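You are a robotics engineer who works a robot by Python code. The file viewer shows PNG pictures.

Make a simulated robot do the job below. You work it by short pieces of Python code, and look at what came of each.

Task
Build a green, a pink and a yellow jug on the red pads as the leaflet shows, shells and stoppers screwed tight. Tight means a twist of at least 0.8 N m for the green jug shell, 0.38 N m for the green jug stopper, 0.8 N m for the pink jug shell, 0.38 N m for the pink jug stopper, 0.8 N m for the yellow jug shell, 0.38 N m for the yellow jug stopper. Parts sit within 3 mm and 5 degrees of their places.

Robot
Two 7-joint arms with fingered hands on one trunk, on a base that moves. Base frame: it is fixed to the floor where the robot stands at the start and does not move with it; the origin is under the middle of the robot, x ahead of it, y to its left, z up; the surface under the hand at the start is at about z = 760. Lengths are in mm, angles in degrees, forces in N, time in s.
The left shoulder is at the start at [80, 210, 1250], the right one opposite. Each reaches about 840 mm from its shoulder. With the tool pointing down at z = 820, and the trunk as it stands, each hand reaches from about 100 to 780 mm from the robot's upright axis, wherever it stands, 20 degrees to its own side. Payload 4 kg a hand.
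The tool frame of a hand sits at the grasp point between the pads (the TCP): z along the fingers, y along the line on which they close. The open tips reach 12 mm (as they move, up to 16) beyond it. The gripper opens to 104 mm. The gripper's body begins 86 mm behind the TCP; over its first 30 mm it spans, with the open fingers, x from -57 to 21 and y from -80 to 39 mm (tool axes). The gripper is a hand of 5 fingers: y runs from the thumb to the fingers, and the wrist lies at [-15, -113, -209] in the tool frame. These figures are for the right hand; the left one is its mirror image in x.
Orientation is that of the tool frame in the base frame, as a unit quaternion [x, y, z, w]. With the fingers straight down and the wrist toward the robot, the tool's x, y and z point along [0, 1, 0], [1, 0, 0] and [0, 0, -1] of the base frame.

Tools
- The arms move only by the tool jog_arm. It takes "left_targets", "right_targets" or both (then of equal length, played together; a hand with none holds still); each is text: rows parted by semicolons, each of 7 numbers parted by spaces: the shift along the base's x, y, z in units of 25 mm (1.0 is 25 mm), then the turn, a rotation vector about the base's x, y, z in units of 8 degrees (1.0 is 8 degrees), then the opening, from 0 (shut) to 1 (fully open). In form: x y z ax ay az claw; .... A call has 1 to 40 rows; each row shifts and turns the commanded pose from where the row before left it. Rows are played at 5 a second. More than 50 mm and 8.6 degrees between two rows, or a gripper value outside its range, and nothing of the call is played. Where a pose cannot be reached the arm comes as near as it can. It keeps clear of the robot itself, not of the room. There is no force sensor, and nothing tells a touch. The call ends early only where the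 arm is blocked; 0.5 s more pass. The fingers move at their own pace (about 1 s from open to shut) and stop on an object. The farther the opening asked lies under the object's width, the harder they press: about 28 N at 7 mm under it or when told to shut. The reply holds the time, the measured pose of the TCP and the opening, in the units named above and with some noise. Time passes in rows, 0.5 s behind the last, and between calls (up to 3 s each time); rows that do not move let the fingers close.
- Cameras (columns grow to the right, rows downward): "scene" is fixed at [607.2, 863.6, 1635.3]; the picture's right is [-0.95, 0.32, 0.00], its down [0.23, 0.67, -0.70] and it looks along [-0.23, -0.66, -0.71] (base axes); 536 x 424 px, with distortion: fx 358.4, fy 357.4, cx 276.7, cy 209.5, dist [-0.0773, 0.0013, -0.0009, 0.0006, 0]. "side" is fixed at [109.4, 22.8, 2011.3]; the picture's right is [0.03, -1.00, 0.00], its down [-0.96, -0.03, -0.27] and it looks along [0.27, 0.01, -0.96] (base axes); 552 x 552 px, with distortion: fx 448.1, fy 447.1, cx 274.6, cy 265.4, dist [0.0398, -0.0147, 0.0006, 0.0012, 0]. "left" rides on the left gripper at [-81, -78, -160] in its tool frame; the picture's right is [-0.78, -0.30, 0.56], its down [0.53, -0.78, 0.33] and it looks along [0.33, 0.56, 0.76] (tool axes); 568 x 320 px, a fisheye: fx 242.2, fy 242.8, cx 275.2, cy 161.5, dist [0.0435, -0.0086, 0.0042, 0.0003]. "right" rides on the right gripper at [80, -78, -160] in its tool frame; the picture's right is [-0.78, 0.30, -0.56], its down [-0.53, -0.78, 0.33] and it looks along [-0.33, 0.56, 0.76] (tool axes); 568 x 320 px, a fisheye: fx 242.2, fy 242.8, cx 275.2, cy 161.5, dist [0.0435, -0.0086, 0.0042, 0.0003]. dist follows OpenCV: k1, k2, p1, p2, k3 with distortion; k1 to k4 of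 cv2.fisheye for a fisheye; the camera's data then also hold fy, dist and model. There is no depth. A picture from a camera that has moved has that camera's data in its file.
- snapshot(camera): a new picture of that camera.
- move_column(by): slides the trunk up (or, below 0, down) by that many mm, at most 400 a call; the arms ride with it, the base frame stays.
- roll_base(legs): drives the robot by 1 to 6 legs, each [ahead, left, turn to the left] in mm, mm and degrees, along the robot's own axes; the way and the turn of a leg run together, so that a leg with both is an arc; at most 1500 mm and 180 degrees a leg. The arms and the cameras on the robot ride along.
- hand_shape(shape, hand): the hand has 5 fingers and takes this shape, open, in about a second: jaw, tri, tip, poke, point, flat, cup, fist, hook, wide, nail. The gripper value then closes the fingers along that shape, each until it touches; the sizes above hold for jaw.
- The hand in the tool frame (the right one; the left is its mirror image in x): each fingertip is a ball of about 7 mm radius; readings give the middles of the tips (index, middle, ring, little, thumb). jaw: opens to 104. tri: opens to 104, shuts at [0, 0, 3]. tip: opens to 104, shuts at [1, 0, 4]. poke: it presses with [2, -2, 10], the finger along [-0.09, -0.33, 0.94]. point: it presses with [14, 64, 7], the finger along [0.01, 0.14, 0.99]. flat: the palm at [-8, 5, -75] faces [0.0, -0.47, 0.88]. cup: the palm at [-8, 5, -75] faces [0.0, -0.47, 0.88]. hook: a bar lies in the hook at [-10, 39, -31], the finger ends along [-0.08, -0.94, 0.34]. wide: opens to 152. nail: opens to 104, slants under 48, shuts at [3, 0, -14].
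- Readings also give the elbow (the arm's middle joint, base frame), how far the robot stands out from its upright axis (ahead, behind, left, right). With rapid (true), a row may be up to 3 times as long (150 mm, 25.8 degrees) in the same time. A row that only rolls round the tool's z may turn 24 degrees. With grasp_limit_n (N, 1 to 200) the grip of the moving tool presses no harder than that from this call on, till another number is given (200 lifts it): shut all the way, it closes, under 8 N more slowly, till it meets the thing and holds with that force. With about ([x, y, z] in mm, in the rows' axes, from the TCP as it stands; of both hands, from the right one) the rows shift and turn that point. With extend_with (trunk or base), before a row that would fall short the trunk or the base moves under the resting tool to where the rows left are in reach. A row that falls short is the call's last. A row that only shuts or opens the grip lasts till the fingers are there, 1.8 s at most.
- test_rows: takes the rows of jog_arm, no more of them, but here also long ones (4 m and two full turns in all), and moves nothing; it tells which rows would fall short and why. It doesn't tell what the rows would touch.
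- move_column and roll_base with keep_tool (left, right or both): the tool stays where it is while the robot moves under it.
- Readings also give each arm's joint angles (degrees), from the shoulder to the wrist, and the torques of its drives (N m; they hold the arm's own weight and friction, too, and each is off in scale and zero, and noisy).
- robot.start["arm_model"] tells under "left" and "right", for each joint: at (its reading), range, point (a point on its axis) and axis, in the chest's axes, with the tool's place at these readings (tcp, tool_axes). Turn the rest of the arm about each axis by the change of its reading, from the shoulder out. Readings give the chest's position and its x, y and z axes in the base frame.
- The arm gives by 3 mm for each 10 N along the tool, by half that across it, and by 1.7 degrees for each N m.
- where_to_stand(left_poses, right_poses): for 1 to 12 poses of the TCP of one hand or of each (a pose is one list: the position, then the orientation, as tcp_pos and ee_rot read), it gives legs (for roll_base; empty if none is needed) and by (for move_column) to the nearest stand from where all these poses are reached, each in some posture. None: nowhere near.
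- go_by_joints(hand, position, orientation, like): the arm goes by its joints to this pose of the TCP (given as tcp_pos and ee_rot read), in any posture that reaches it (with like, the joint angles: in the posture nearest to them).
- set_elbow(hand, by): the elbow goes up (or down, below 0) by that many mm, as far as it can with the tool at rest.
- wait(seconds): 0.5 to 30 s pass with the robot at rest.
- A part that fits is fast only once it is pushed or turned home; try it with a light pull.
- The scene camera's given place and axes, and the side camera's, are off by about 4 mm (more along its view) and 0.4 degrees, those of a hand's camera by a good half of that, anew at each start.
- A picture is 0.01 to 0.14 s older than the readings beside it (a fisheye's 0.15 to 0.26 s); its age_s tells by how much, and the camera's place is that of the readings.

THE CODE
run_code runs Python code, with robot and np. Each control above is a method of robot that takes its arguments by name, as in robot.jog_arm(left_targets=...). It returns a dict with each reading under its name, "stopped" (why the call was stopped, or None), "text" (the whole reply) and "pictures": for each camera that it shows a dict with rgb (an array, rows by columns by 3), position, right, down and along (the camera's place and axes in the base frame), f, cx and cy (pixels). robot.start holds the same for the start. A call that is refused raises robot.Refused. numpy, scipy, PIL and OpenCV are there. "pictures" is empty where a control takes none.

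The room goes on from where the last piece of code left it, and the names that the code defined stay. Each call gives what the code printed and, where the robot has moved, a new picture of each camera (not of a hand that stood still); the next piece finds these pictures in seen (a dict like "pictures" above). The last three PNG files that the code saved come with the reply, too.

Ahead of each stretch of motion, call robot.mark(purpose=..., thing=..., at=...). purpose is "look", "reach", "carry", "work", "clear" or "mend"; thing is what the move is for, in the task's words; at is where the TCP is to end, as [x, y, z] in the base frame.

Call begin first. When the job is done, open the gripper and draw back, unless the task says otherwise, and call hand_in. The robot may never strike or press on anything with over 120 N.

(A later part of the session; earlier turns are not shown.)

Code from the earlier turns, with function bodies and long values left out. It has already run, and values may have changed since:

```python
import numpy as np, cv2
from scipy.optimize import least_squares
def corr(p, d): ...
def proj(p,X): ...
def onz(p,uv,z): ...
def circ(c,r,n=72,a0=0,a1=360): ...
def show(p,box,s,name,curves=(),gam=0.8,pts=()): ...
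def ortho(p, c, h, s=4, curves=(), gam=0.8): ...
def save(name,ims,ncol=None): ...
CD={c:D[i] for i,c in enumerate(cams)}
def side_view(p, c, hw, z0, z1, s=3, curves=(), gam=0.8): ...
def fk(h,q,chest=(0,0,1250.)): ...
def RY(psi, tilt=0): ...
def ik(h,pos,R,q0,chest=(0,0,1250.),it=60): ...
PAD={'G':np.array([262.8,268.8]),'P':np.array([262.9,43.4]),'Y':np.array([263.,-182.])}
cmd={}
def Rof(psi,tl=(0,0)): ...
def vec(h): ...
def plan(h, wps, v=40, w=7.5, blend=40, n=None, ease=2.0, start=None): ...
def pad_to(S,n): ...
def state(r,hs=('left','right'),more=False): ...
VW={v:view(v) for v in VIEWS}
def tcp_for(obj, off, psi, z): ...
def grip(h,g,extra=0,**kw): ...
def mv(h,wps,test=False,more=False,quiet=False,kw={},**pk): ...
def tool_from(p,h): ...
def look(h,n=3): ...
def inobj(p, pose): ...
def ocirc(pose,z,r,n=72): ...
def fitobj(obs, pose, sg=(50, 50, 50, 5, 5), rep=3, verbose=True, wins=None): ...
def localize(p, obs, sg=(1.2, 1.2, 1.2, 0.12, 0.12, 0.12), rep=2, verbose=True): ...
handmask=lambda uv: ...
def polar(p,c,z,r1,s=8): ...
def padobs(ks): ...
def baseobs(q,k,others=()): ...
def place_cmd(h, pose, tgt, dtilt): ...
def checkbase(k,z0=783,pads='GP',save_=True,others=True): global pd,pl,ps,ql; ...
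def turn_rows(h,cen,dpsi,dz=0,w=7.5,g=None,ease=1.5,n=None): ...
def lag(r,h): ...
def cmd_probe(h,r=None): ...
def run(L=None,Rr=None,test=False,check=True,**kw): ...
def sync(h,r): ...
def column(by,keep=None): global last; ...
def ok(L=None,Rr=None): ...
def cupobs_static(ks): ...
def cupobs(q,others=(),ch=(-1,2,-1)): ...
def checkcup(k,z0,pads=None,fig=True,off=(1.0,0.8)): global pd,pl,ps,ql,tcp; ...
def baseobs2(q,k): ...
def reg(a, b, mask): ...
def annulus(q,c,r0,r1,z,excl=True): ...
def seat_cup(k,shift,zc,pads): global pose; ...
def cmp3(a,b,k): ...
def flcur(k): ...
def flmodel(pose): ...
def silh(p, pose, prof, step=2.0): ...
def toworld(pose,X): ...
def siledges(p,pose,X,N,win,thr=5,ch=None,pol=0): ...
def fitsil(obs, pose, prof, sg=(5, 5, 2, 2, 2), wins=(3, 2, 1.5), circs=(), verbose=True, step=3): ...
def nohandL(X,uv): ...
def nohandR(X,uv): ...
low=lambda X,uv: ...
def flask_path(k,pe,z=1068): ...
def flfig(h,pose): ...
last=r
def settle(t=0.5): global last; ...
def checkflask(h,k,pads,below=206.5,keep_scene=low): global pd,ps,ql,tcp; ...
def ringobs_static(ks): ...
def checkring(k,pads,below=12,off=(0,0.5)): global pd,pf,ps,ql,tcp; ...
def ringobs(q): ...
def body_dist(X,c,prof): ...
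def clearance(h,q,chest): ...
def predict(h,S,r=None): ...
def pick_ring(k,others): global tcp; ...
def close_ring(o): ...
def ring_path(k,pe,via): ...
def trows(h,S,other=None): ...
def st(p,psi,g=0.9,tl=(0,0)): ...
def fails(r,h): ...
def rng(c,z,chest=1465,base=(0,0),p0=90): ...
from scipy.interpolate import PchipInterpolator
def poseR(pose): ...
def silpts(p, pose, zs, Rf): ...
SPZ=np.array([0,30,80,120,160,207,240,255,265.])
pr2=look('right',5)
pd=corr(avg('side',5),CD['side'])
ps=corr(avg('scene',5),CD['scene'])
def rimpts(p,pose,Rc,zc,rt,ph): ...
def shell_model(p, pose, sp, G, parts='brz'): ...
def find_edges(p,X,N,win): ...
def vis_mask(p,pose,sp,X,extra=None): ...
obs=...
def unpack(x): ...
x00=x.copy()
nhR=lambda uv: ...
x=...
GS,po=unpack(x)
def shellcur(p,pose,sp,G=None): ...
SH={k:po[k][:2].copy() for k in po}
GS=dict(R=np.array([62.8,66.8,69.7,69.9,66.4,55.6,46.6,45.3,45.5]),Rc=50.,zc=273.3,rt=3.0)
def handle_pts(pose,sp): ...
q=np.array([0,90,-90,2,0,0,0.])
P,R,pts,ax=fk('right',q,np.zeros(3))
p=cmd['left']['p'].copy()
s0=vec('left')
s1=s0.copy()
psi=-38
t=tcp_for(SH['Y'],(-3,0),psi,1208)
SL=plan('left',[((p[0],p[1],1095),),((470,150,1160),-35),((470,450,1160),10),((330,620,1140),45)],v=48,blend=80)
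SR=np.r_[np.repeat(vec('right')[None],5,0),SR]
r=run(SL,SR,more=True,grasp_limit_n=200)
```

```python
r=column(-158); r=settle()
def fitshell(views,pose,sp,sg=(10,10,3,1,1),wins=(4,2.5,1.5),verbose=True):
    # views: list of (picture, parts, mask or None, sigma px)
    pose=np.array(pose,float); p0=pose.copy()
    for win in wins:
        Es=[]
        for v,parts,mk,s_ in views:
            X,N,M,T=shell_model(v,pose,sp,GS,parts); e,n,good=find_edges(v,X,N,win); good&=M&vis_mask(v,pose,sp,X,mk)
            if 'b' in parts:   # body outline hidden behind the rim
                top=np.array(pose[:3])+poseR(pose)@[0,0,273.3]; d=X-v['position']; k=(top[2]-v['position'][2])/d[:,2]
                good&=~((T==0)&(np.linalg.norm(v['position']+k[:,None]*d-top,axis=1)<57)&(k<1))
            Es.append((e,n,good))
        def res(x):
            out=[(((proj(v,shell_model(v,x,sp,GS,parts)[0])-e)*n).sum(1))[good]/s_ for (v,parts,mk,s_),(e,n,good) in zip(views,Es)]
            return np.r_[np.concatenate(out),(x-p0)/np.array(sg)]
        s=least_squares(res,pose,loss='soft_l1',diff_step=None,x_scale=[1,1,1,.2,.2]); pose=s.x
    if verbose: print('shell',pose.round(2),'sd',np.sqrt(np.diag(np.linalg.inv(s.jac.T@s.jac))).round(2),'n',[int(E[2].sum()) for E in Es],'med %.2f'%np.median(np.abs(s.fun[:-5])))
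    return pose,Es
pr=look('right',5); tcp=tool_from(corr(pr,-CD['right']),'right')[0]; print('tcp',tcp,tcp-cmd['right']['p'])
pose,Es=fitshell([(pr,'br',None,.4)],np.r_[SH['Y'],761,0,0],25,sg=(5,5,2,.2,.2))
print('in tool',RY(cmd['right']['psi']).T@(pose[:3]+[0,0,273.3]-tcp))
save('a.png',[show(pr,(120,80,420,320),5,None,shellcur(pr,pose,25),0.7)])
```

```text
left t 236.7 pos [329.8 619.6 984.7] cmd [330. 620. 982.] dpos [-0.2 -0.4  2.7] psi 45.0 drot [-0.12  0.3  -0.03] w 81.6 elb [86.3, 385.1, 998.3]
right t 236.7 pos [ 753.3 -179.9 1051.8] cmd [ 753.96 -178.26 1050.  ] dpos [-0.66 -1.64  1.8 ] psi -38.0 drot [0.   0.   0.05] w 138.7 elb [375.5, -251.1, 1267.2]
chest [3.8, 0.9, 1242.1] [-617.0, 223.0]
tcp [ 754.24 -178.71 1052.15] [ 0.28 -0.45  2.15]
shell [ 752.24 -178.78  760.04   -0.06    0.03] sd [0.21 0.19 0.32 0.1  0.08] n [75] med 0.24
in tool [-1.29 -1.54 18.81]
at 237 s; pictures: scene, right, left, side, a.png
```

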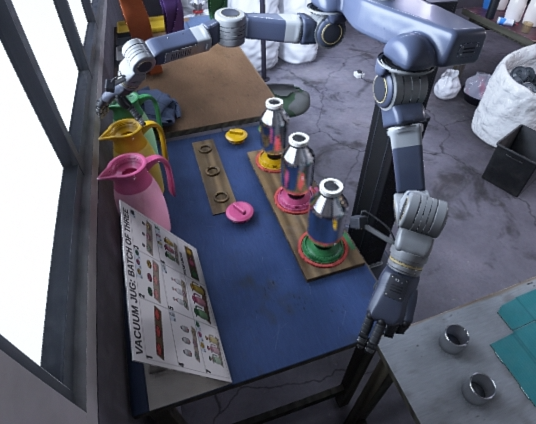

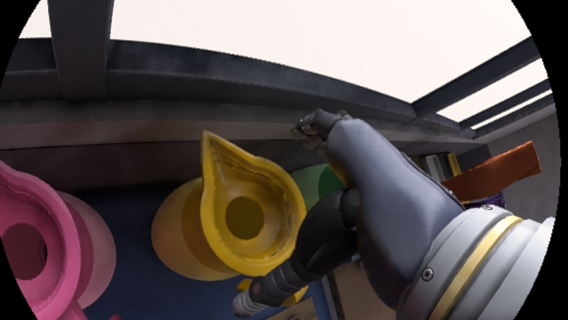

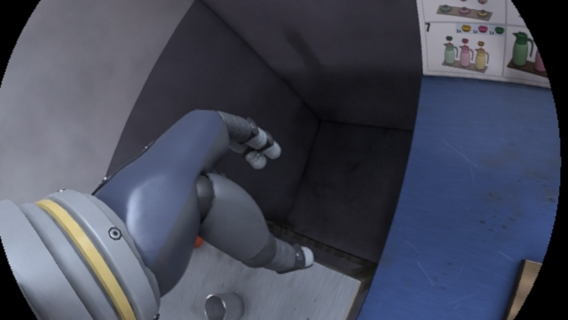

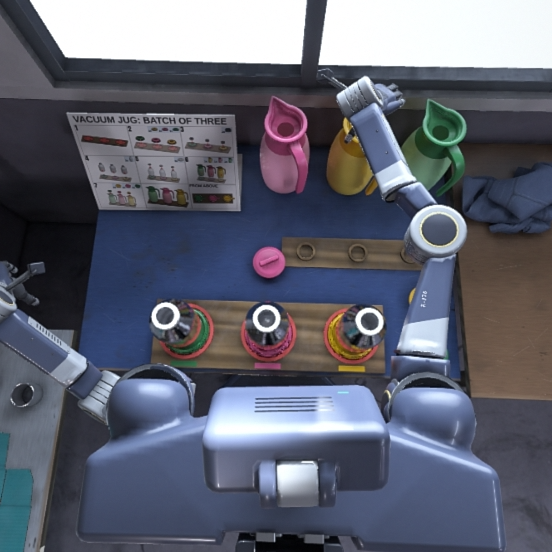

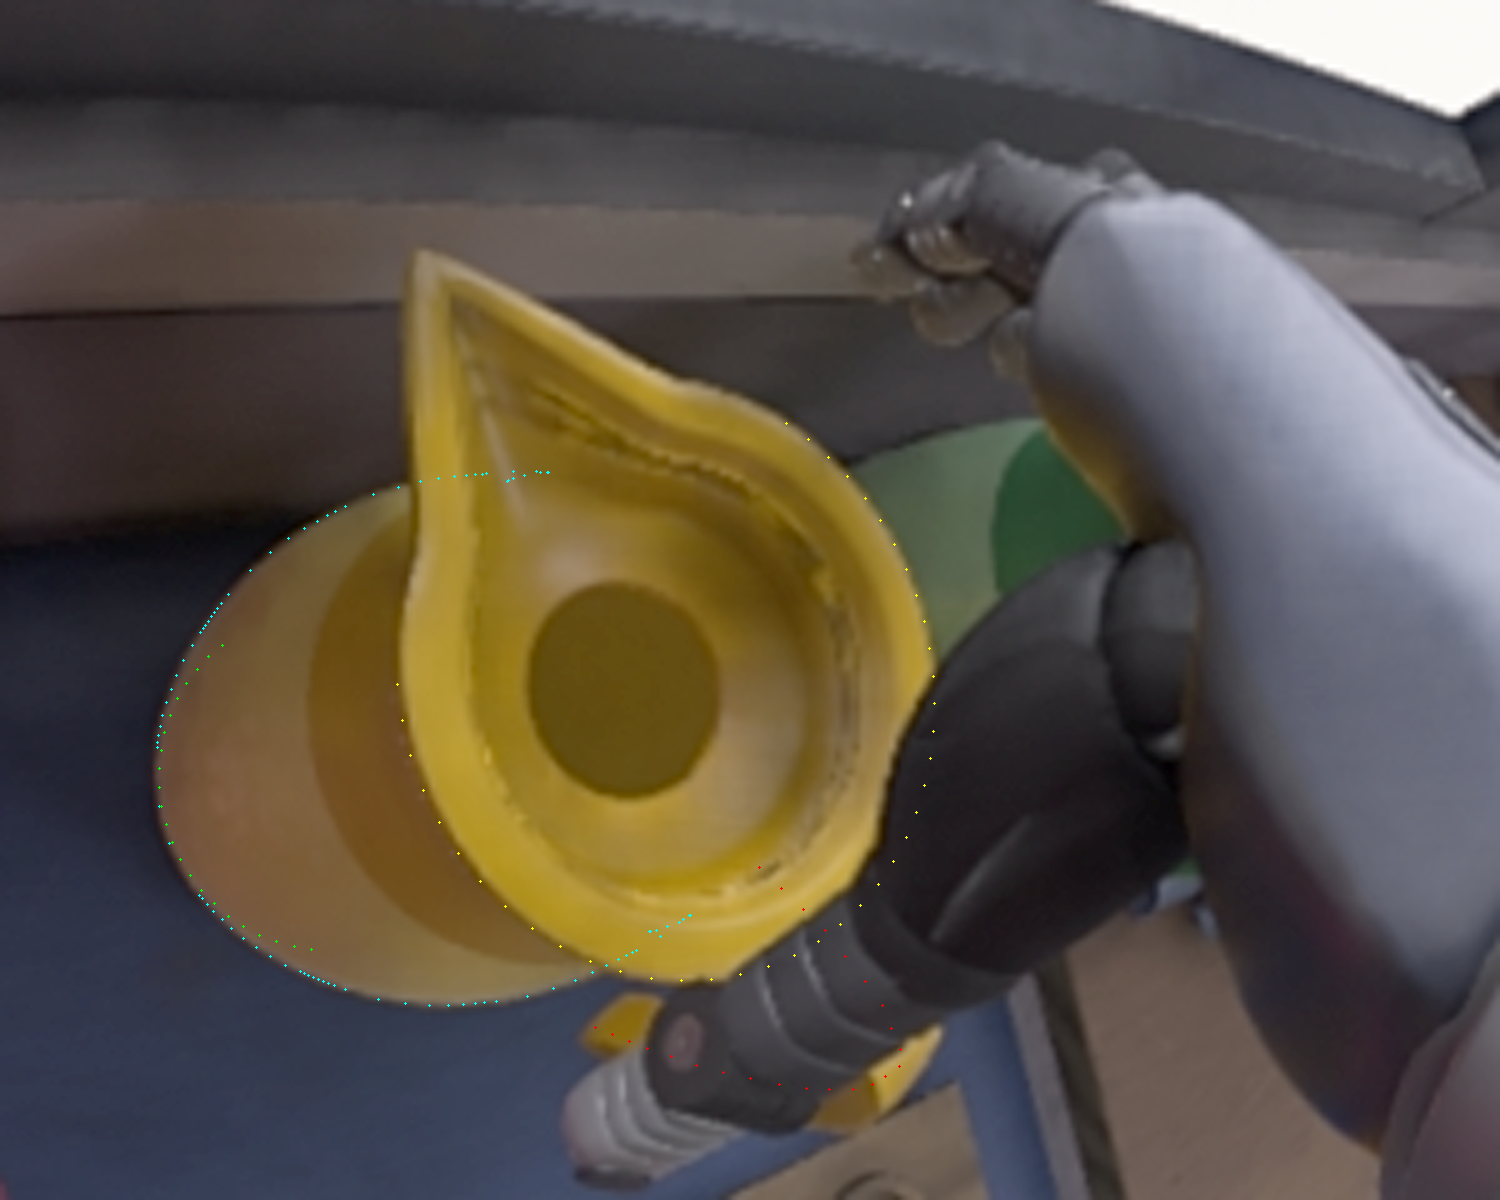

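```python
p=cmd['right']['p'].copy(); psi=cmd['right']['psi']
t=p+RY(psi)@np.array([-1.3+4.3,-1.5,21.6])
S=plan('right',[(t,None,0.84)],v=8,ease=1.5)
s=S[-1].copy(); s[4]=0.72; s2=s.copy(); s2[4]=0.55
r=run(None,np.r_[S,[s],[s2]],more=True); settle()
pr=look('right',5); tcp=tool_from(corr(pr,-CD['right']),'right')[0]; print('tcp',tcp,tcp-cmd['right']['p'])
pose,Es=fitshell([(pr,'br',None,.4)],np.r_[SH['Y']+[0,1.5],761,0,0],25,sg=(5,5,3,2,2))
print('in tool',RY(psi).T@(pose[:3]+poseR(pose)@[0,0,273.3]-tcp))
save('a.png',[show(pr,(120,80,420,320),5,None,shellcur(pr,pose,25),0.7)])
```

```text
["right joints allow a turn about the tool's z of: [10.0, -80.0]"]
right t 240.0 pos [ 754.6 -176.1 1031.7] cmd [ 754.63 -174.97 1028.4 ] dpos [-0.03 -1.13  3.3 ] psi -38.0 drot [ 0.26 -0.   -0.15] w 94.5 elb [381.1, -244.1, 1255.9]
   tips [[6.3, 56.4, 2.3], [-11.5, 53.7, 3.1], [-27.2, 52.7, 0.0], [-43.4, 52.0, -16.2], [-0.9, -58.5, 2.4]] 
   q [2.5, 91.4, -97.3, 23.0, 64.4, -70.2, 64.8] tq [0.04, 16.94, 1.51, -0.64, -0.57, 0.15, -0.14] chest [3.4, 1.4, 1242.1]
tcp [ 754.83 -176.33 1032.3 ] [ 0.2  -1.36  3.9 ]
shell [ 750.72 -178.94  760.62   -0.08   -0.5 ] sd [0.26 0.24 0.38 0.15 0.11] n [69] med 0.35
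in tool [-5.76 -3.74 -1.61]
at 240 s; pictures: scene, right, side, a.png
```

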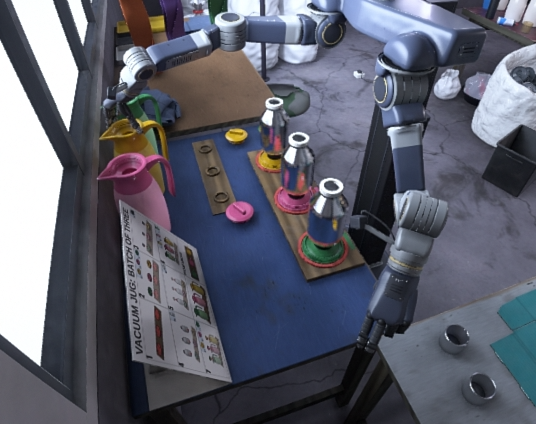

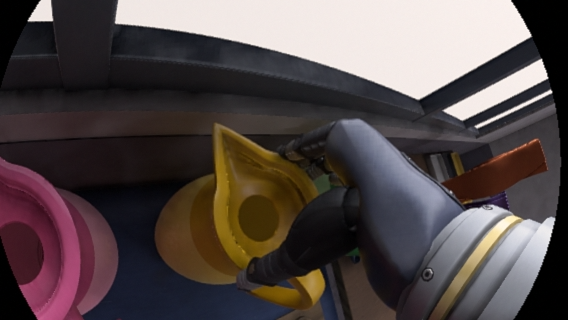

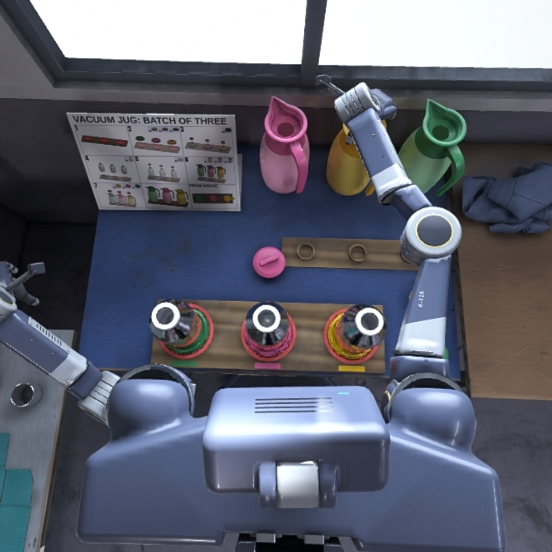

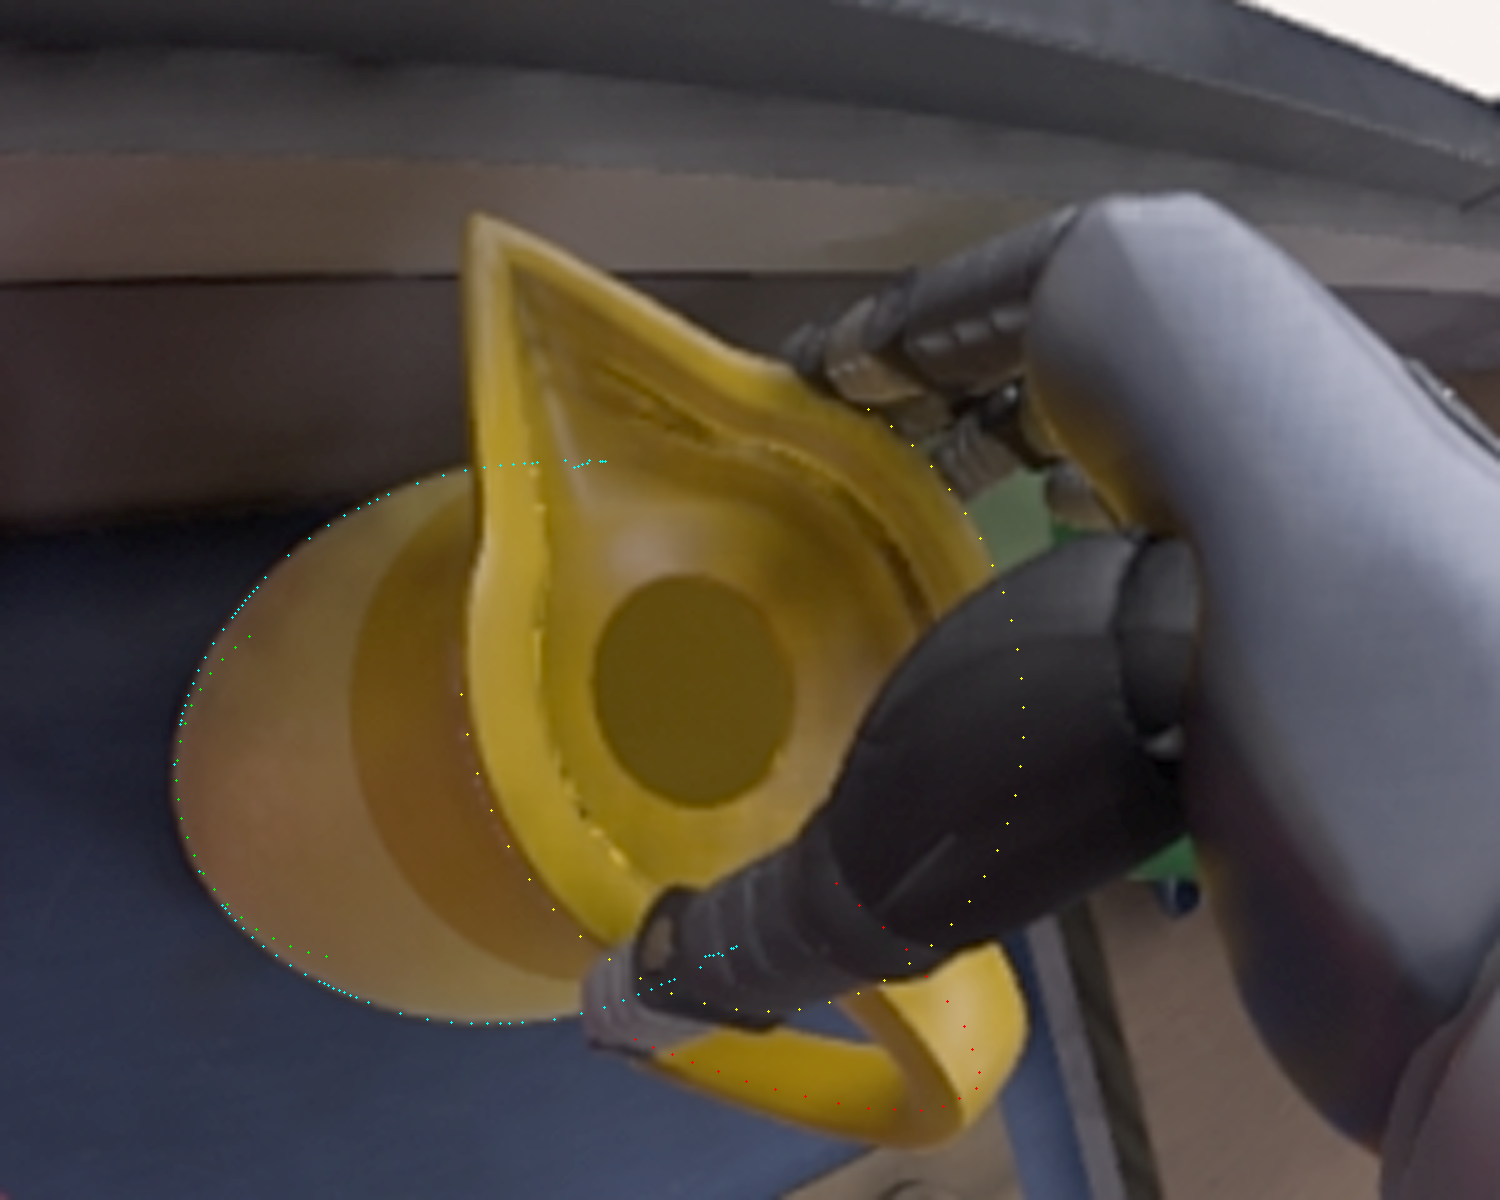

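```python
pr_grip=pr
_sm=shell_model
GS.update(Rh=20.,zh=247.,zcol=212.,Rcol=54.5)
def shell_model(p,pose,sp,G,parts='brz'):
    Rm=poseR(pose); C=Rm.T@(p['position']-np.array(pose[:3])); ca=np.degrees(np.arctan2(C[1],C[0]))
    Xs=[];Ns=[];Ms=[];Ts=[]; base=''.join(c for c in parts if c in 'brz')
    if base:
        X,N,M,T=_sm(p,pose,sp,G,base); Xs.append(X);Ns.append(N);Ms.append(M);Ts.append(T)
    if 'n' in parts:   # near side of the rim too
        ph=sp+np.arange(58,303,6.); X,N=rimpts(p,pose,G['Rc'],G['zc'],G['rt'],np.radians(ph)); Xs.append(X);Ns.append(N);Ms.append(np.abs((ph-ca+180)%360-180)<=55);Ts.append(ph*0+5)
    if 'h' in parts:
        ph=np.radians(np.arange(0,360,10.)); N=np.c_[np.cos(ph),np.sin(ph),0*ph]; X=N*G['Rh']+[0,0,G['zh']]
        Xs.append(X@Rm.T+pose[:3]);Ns.append(N@Rm.T);Ms.append(ph*0==0);Ts.append(ph*0+3)
    if 'c' in parts:
        ph=np.radians(round(ca/5)*5+np.arange(-50,51,5.)); N=np.c_[np.cos(ph),np.sin(ph),0*ph]; X=N*G['Rcol']+[0,0,G['zcol']]
        Xs.append(X@Rm.T+pose[:3]);Ns.append((N*.3+[0,0,-1])@Rm.T);Ms.append(ph*0==0);Ts.append(ph*0+4)
    return np.concatenate(Xs),np.concatenate(Ns),np.concatenate(Ms),np.concatenate(Ts)
# calibrate hole and collar on upright shells (side camera, earlier hand views)
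obs=[('Y',pd,'hc'),('P',pd,'hc'),('G',pd,'h'),('Y',pr2,'c'),('Y',VW['right1'],'c'),('P',ps,'c'),('P',VW['right0'],'c')]
y=np.array([20,247,54.5,212.])
for win in (2,1.5):
    G=dict(GS,Rh=y[0],zh=y[1],Rcol=y[2],zcol=y[3]); Es=[]
    for k,v,pa in obs:
        X,N,M,T=shell_model(v,po[k],25,G,pa); e,n,good=find_edges(v,X,N,win); Es.append((e,n,good&vis_mask(v,po[k],25,X)))
    def res(y):
        G=dict(GS,Rh=y[0],zh=y[1],Rcol=y[2],zcol=y[3])
        return np.r_[np.concatenate([((proj(v,shell_model(v,po[k],25,G,pa)[0])-e)*n).sum(1)[good]/.3 for (k,v,pa),(e,n,good) in zip(obs,Es)]),(y[2]-PchipInterpolator(SPZ,GS['R'])(y[3]))/.2]
    s=least_squares(res,y,loss='soft_l1'); y=s.x; print(y,np.median(abs(s.fun)))
GS.update(Rh=y[0],zh=y[1],Rcol=y[2],zcol=y[3])
def shellcur(p,pose,sp,G=None):
    X,N,M,T=shell_model(p,pose,sp,G or GS,'brzhc'); return [X[M&(T==0)],X[T==1],X[T==2],handle_pts(pose,sp)[::3],X[T>=3]]
from matplotlib.path import Path as MPath
HPOLY=np.array([(272,140),(330,115),(568,200),(568,320),(225,320),(232,266),(248,254),(280,243),(300,206),(330,186),(310,182),(296,168),(280,160)])
def inpoly(poly,uv):
    return np.array([cv2.pointPolygonTest(poly.astype(np.float32),(float(a),float(b)),False)>=0 for a,b in uv])
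nhW=lambda uv: ~inpoly(HPOLY,uv)
pose,Es=fitshell([(pr,'brnhc',nhW,.4)],np.r_[SH['Y']+[0,1.5],761,0,0],25,sg=(5,5,3,2,2))
print('in tool',RY(psi).T@(pose[:3]+poseR(pose)@[0,0,273.3]-tcp))
e,n,good=Es[0]
save('a.png',[show(pr,(120,80,420,320),5,None,shellcur(pr,pose,25),0.7)])
```

```text
[ 21.11 244.88  54.46 210.79] 0.5034474371536256
[ 21.2  244.79  54.47 210.73] 0.5311340644308371
Traceback (most recent call last):
  File "code114", line 32, in <module>
    from matplotlib.path import Path as MPath
ModuleNotFoundError: No module named 'matplotlib'
at 240 s; pictures: none, as the robot has not moved
```

```python
HPOLY=np.array([(272,140),(330,115),(568,200),(568,320),(225,320),(232,266),(248,254),(280,243),(300,206),(330,186),(310,182),(296,168),(280,160)])
def inpoly(poly,uv):
    return np.array([cv2.pointPolygonTest(poly.astype(np.float32),(float(a),float(b)),False)>=0 for a,b in uv])
nhW=lambda uv: ~inpoly(HPOLY,uv)
pose,Es=fitshell([(pr,'brnhc',nhW,.4)],np.r_[SH['Y']+[0,1.5],761,0,0],25,sg=(5,5,3,2,2))
print('in tool',RY(psi).T@(pose[:3]+poseR(pose)@[0,0,273.3]-tcp))
pose2,Es=fitshell([(pr,'bhc',nhW,.4)],pose,25,sg=(5,5,3,2,2))
print('in tool',RY(psi).T@(pose2[:3]+poseR(pose2)@[0,0,273.3]-tcp))
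save('a.png',[show(pr,(120,80,420,320),5,None,shellcur(pr,pose,25),0.7)])
```

```text
shell [ 749.93 -178.55  761.5     0.26   -0.08] sd [0.19 0.18 0.38 0.06 0.06] n [119] med 0.31
in tool [-5.98 -2.05 -2.5 ]
shell [ 749.88 -178.46  761.68    0.29   -0.06] sd [0.19 0.19 0.39 0.07 0.06] n [110] med 0.31
in tool [-5.99 -1.99 -2.67]
at 240 s; pictures: a.png
```

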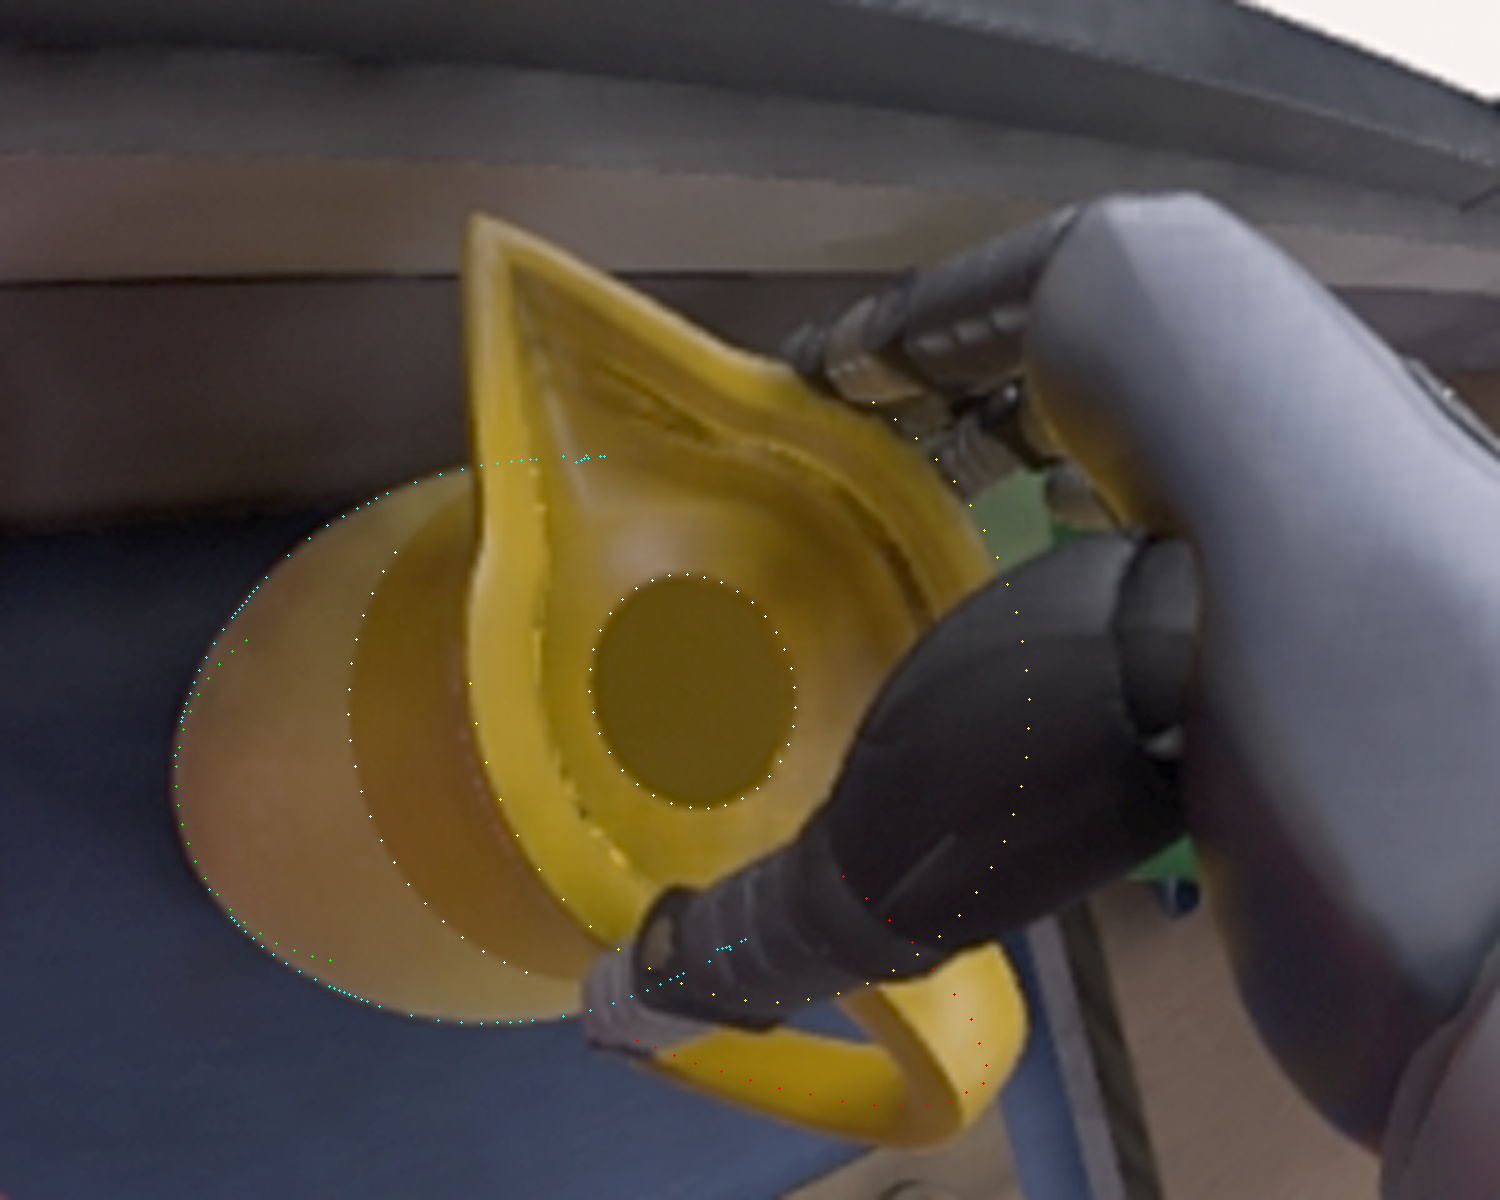

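```python
robot.mark(purpose='carry',thing='yellow jug shell',at=[262.,-181.,1056.])
r=column(220); r=settle(); state(r,['right'],more=True)
def inhand(sp_off=63,guess=(-6,-2,-2.5),tilt=(0,0),h='right',pic=None,sg=(6,6,4,3,3),wins=(5,3,2,1.5)):
    global pr,tcp,Rt
    pr=pic or look(h,5); tcp,Rt=tool_from(corr(pr,-CD[h]),h)[:2]
    ax=Rt@np.array([tilt[0],tilt[1],-1.]); ax/=np.linalg.norm(ax); rv=np.degrees(np.cross([0,0,1.],ax))
    p0=np.r_[tcp+Rt@np.array(guess)-273.3*ax,rv[:2]]; sp=cmd[h]['psi']+sp_off
    pose,Es=fitshell([(pr,'brnhc',nhW,.4)],p0,sp,sg=(30,30,sg[2],sg[3],sg[4]),wins=wins)
    ax=poseR(pose)[:,2]; a=Rt.T@ax; top=Rt.T@(pose[:3]+273.3*ax-tcp); bot=Rt.T@(pose[:3]-tcp)
    print('rim in tool',top,'bottom in tool',bot)
    return pose,top,bot,a
pose,top,bot,a=inhand()
save('a.png',[show(pr,(120,80,420,320),4,None,shellcur(pr,pose,25),0.7)])
```

```text
left t 243.7 pos [ 330.5  618.9 1202.3] cmd [ 330.  620. 1202.] dpos [ 0.5 -1.1  0.3] psi 45.0 drot [-0.12  0.3   0.08] w 81.6 elb [83.7, 381.4, 1213.5]
right t 243.7 pos [ 756.4 -176.7 1250.4] cmd [ 754.63 -174.97 1248.4 ] dpos [ 1.77 -1.73  2.  ] psi -38.0 drot [ 0.26 -0.   -0.15] w 97.6 elb [380.1, -245.0, 1472.4]
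chest [4.9, 2.2, 1461.3] [-837.0, 3.0]
right t 244.2 pos [ 754.8 -176.7 1249.4] cmd [ 754.63 -174.97 1248.4 ] dpos [ 0.17 -1.73  1.  ] psi -38.0 drot [ 0.26 -0.   -0.15] w 97.6 elb [378.4, -245.2, 1474.5]
   tips [[5.1, 53.4, 3.9], [-10.6, 51.3, 3.4], [-28.1, 49.7, -0.2], [-43.0, 47.0, -14.7], [-0.1, -59.5, 1.8]] 
   q [2.8, 91.7, -98.2, 23.7, 65.1, -70.2, 65.2] tq [-0.2, 19.78, 1.85, -0.87, -0.93, 0.45, -0.07] chest [4.5, 2.0, 1461.4]
shell [ 746.53 -187.71  976.96   -1.31    0.68] sd [0.2  0.18 0.43 0.06 0.06] n [125] med 0.41
rim in tool [-6.14 -2.87 -1.42] bottom in tool [-13.6   -0.93 271.78]
at 244 s; pictures: scene, right, left, side, a.png
```

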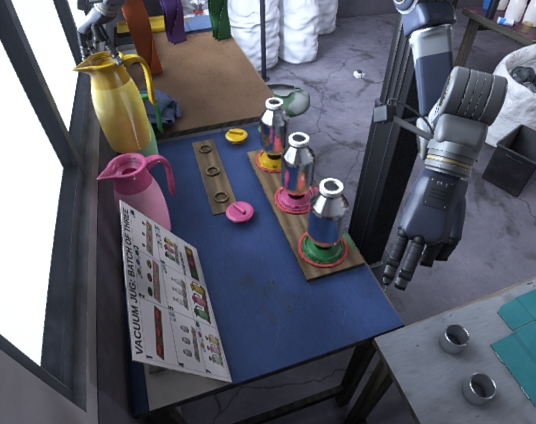

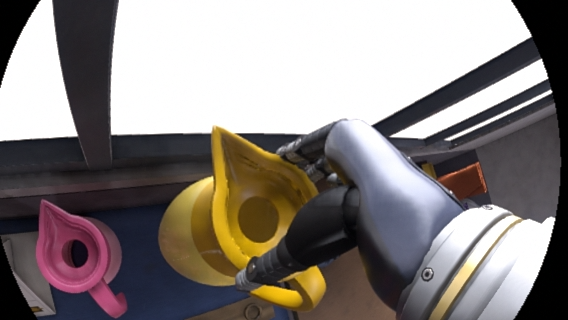

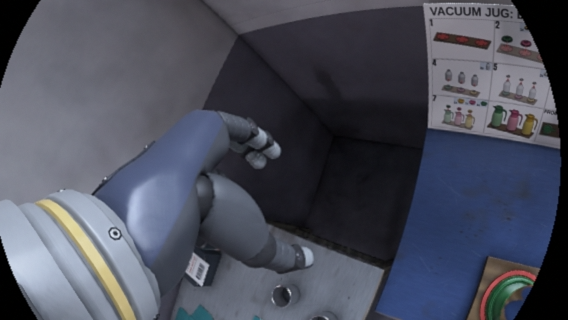

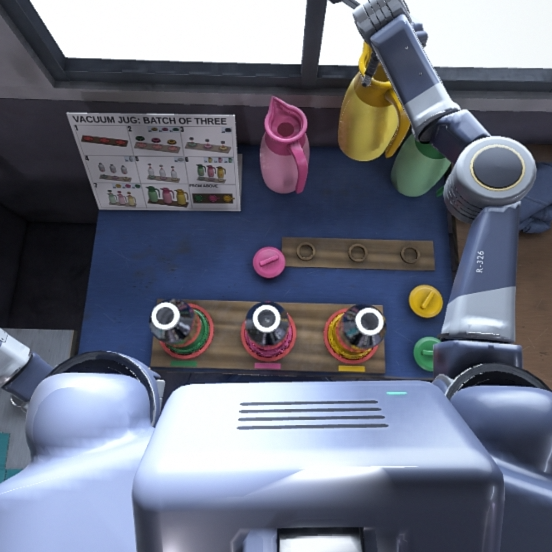

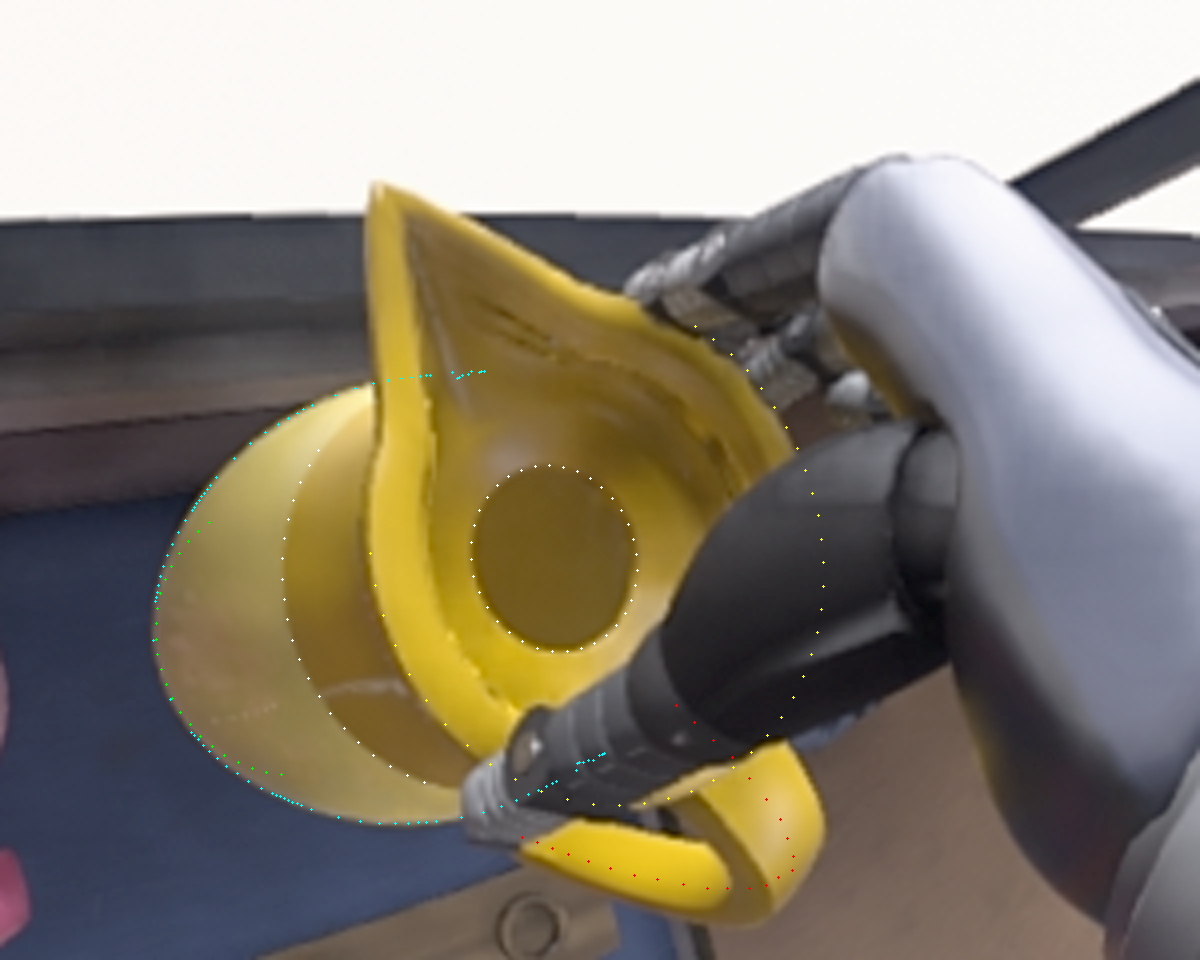

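```python
HELD=dict(bot=bot.copy(),a=a.copy())
def held_state(B,psi,g,H=None):
    H=H or HELD; v=RY(psi)@H['a']; ax=np.cross(v,[0,0,1.]); tl=np.degrees(ax/max(np.linalg.norm(ax),1e-9)*np.arcsin(np.linalg.norm(ax)))[:2]
    return np.r_[np.array(B,float)-Rof(psi,tl)@H['bot'],psi,g,tl]
def held_now(h='right'):
    c=cmd[h]; return c['p']+Rof(c['psi'],c['tl'])@HELD['bot']
def held_plan(wps,h='right',ramp=6,**pk):
    c=cmd[h]; s=vec(h); s[:3]=held_now(h); s[5:7]=0
    S=plan(h,wps,start=s,**pk); out=np.array([held_state(x[:3],x[3],x[4]) for x in S])
    d=vec(h)-held_state(s[:3],s[3],s[4]); n=min(ramp,len(out)); f=np.maximum(0,1-(np.arange(len(out))+1)/n)
    return out+f[:,None]*d
def load_clear(h,S,q=None,sp_off=63,every=3):
    q=np.array(last[h+'_joint angles']) if q is None else q; ch=np.array(last['chest position']); worst=[]
    for i,s in enumerate(S):
        q,e=ik(h,s[:3],Rof(s[3],s[5:7]),q,ch)
        if i%every and i<len(S)-1: continue
        P,R,pts,ax=fk(h,q,ch); B=s[:3]+Rof(s[3],s[5:7])@HELD['bot']; u=np.linspace(0,1,15)[:,None]
        arm=np.r_[pts[1]+(pts[3]-pts[1])*u,pts[3]+(pts[5]-pts[3])*u*.8]
        d=min(body_dist(arm,B[:2],np.c_[SPZ+B[2],GS['R']+5]).min(),np.linalg.norm(arm[:,None]-handle_pts(np.r_[B,0,0],s[3]+sp_off)[None],axis=2).min()-12)-68
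        print(i,s[:4].round(0),'elbow',pts[3].round(0),'clear %.0f'%d,'q',q.round(0),'e %.3f'%e)
    return q
c=PAD['Y']
S=held_plan([((690,-185,1040),-10),((480,-175,1052),100),((c[0],c[1],1052),200)],v=30,w=8,blend=80)
print(len(S),fails(trows('right',S),'right')); q=load_clear('right',S,every=4)
for pe,zr in ((303,990),(303,960),(303,900),(303,850)):
    S2=plan('right',[((c[0],c[1],1025),205),((c[0],c[1],zr),pe),((c[0],c[1],792),pe),((c[0],c[1],789),pe-150),((c[0],c[1],786),pe-292)],start=np.r_[c,1052,200,.55,0,0],v=40,w=16,blend=5,ease=.1)
    S2=np.array([held_state(x[:3],x[3],x[4]) for x in S2]); SS=np.r_[S[3::8],S[-1:],S2]
    f,why=fails(trows('right',SS),'right'); print(pe,zr,len(SS),[SS[i][2:4].round(0).tolist() for i in f],why)
```

```text
32 ([30, 31], "(row 31: the arm would meet the robot's body; short by 8.0 mm and 4.0 degrees; another pos")
0 [ 750. -176. 1253.  -36.] elbow [ 379. -253. 1475.] clear 172 q [  5.  92. -98.  27.  65. -70.  65.] e 0.000
4 [ 687. -177. 1303.   -6.] elbow [ 335. -367. 1501.] clear 173 q [ 28.  97. -91.  61.  73. -65.  45.] e 0.000
8 [ 622. -175. 1316.   25.] elbow [ 294. -422. 1482.] clear 172 q [ 41.  94. -83.  74.  88. -62.   9.] e 0.000
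12 [ 558. -173. 1319.   57.] elbow [ 274. -441. 1453.] clear 164 q [ 47.  89. -75.  77. 104. -72. -27.] e 0.000
16 [ 494. -174. 1322.   89.] elbow [ 272. -441. 1439.] clear 152 q [ 47.  87. -71.  78. 115. -89. -55.] e 0.000
20 [ 428. -177. 1324.  121.] elbow [ 278. -436. 1434.] clear 139 q [  46.   86.  -70.   81.  121. -105.  -75.] e 0.000
24 [ 360. -182. 1324.  152.] elbow [ 282. -434. 1445.] clear 130 q [  45.   88.  -73.   90.  127. -115.  -92.] e 0.000
28 [ 294. -187. 1324.  184.] elbow [ 281. -431. 1506.] clear 138 q [  44.   99.  -81.  105.  134. -115. -113.] e 0.000
31 [ 262. -188. 1324.  200.] elbow [ 286. -422. 1524.] clear 122 q [  42.  103.  -82.  113.  135. -115. -120.] e 0.000
303 990 35 [[1324.0, 200.0], [1267.0, 290.0], [1250.0, 303.0], [1210.0, 303.0], [1171.0, 303.0], [1131.0, 303.0], [1058.0, 27.0], [1058.0, 11.0]] (row 5: the arm would meet the robot's body; short by 12.0 mm and 5.0 degrees; another pos
303 960 35 [[1324.0, 200.0], [1242.0, 288.0], [1228.0, 303.0], [1189.0, 303.0], [1150.0, 303.0], [1058.0, 26.0], [1058.0, 11.0]] (row 5: the arm would meet the robot's body; short by 12.0 mm and 5.0 degrees; another pos
303 900 33 [[1324.0, 200.0], [1058.0, 27.0], [1058.0, 11.0]] (row 5: the arm would meet the robot's body; short by 12.0 mm and 5.0 degrees; another pos
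303 850 32 [[1324.0, 200.0], [1058.0, 27.0], [1058.0, 11.0]] (row 5: the arm would meet the robot's body; short by 12.0 mm and 5.0 degrees; another pos
at 244 s; pictures: scene, side
```

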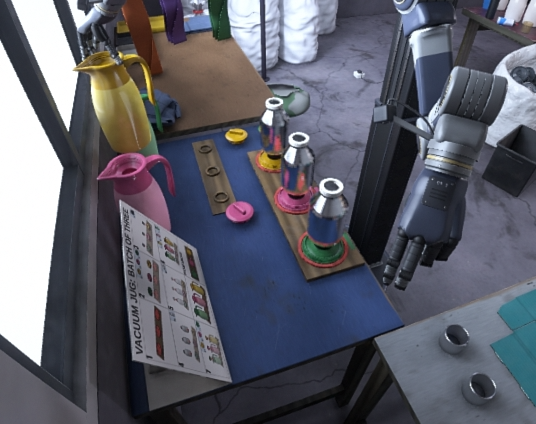

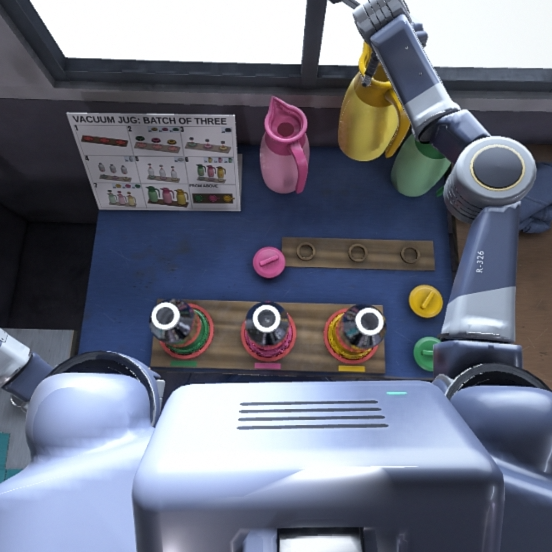

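```python
def trial(c,ph,pe,base=(0,0),zr=900,pend=-60):
    c=np.array(c,float)-base
    W=[((690,-185,1040),-10),((480,(c[1]-175)/2,1052),90),((c[0]+60,c[1],1052),ph-15),((c[0],c[1],1052),ph),((c[0],c[1],1000),ph+10),((c[0],c[1],(1000+zr)/2),(ph+pe)/2),((c[0],c[1],zr),pe),((c[0],c[1],840),pe),((c[0],c[1],792),pe)]
    W+=[((c[0],c[1],789),a) for a in list(np.arange(pe-30,70,-30))+list(np.arange(60,pend,-8))]
    SS=np.array([held_state(w[0],w[1],.55) for w in W])[:40]
    f,why=fails(trows('right',SS),'right'); print(base,ph,pe,[SS[i][2:4].round(0).tolist() for i in f[:4]],why[:60])
for base in ((0,0),(-40,0),(-70,0),(0,-100),(0,-200)):
    for ph,pe in ((180,290),(180,303)): trial(PAD['Y'],ph,pe,base)
```

```text
(0, 0) 180 290 [[1061.0, 28.0], [1061.0, 20.0], [1061.0, 12.0], [1061.0, 4.0]] (row 21: joint 1, 3 at its end (1 is at the shoulder); short
(0, 0) 180 303 [[1061.0, 28.0], [1061.0, 20.0], [1061.0, 12.0], [1061.0, 4.0]] (row 21: joint 1, 3 at its end (1 is at the shoulder); short
(-40, 0) 180 290 [[1172.0, 290.0], [1112.0, 290.0], [1061.0, -4.0]] (row 7: joint 7 at its end (1 is at the shoulder); short by 
(-40, 0) 180 303 [[1172.0, 303.0], [1112.0, 303.0], [1064.0, 303.0]] (row 7: joint 7 at its end (1 is at the shoulder); short by 
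(-70, 0) 180 290 [[1172.0, 290.0], [1112.0, 290.0], [1064.0, 290.0], [1061.0, 260.0]] (row 7: joint 7 at its end (1 is at the shoulder); short by 
(-70, 0) 180 303 [[1172.0, 303.0], [1112.0, 303.0], [1064.0, 303.0], [1061.0, 273.0]] (row 7: joint 7 at its end (1 is at the shoulder); short by 
(0, -100) 180 290 [[1061.0, -44.0], [1061.0, -52.0]] (row 30: joint 3, 6 at its end (1 is at the shoulder); short
(0, -100) 180 303 [[1061.0, -44.0], [1061.0, -52.0]] (row 30: joint 3, 6 at its end (1 is at the shoulder); short
(0, -200) 180 290 [] 
(0, -200) 180 303 [[1172.0, 303.0], [1112.0, 303.0], [1064.0, 303.0]] (row 7: joint 7 at its end (1 is at the shoulder); short by
at 244 s; pictures: scene, side
```

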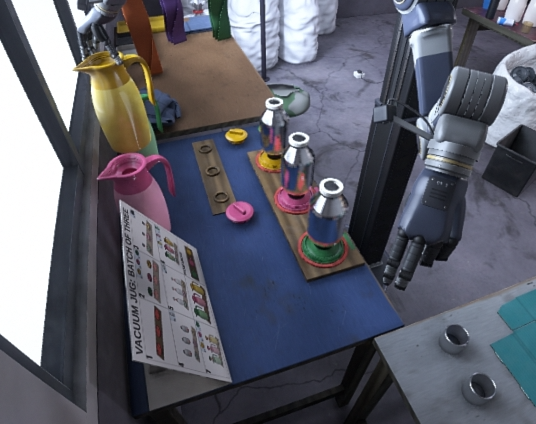

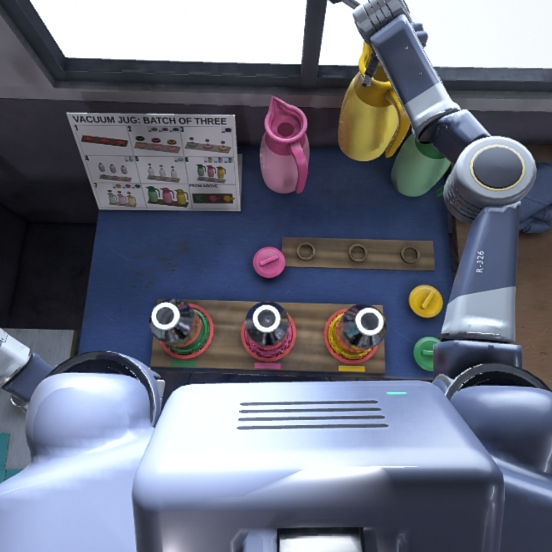

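```python
def roll(dx,dy,keep=None):
    global last
    b0=np.array(last['robot x, y, heading'])
    r=robot.roll_base(legs=[[float(dx),float(dy),0.]],**({'keep_tool':keep} if keep else {})); last=r
    if r['stopped']: print('STOPPED',r['stopped']); print(r['text'])
    b1=np.array(r['robot x, y, heading']); print('base',b0,'->',b1)
    d=np.array([dx,dy]) if np.linalg.norm(b1[:2]-b0[:2]-[dx,dy])<3 else b1[:2]-b0[:2]
    for h in cmd:
        if keep not in (h,'both'): cmd[h]['p']=cmd[h]['p']+[d[0],d[1],0]
    state(r); return r
c=PAD['Y']+[0,100]
S=held_plan([((690,-180,1042),-10),((480,-125,1055),90),((c[0],c[1],1055),180)],v=30,w=8,blend=80)
print(len(S),fails(trows('right',S),'right'))
r=run(None,S,more=True)
pose,top,bot,a=inhand(guess=top,tilt=a[:2])
```

```text
30 ([], '')
["right joints allow a turn about the tool's z of: [70.0, -70.0]"]
right t 251.2 pos [ 259.   -88.2 1328.2] cmd [ 259.37  -87.47 1327.03] dpos [-0.37 -0.73  1.17] psi 180.0 drot [0.02 0.17 0.16] w 97.5 elb [338.2, -359.6, 1479.1]
   tips [[5.1, 53.4, 3.9], [-10.6, 50.7, 4.8], [-28.2, 47.8, 1.0], [-43.0, 47.0, -14.7], [-0.1, -59.5, 1.8]] 
   q [26.8, 94.3, -76.2, 105.9, 135.5, -106.5, -89.7] tq [0.02, 9.51, 4.17, -0.83, 1.12, -0.15, -0.03] chest [2.9, 1.1, 1461.0]
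shell [ 261.95  -85.17 1052.76   -0.77    0.2 ] sd [0.25 0.24 0.4  0.07 0.09] n [116] med 0.65
rim in tool [-7.76 -3.32  1.41] bottom in tool [-11.3   -0.49 274.67]
at 251 s; pictures: scene, right, side
```

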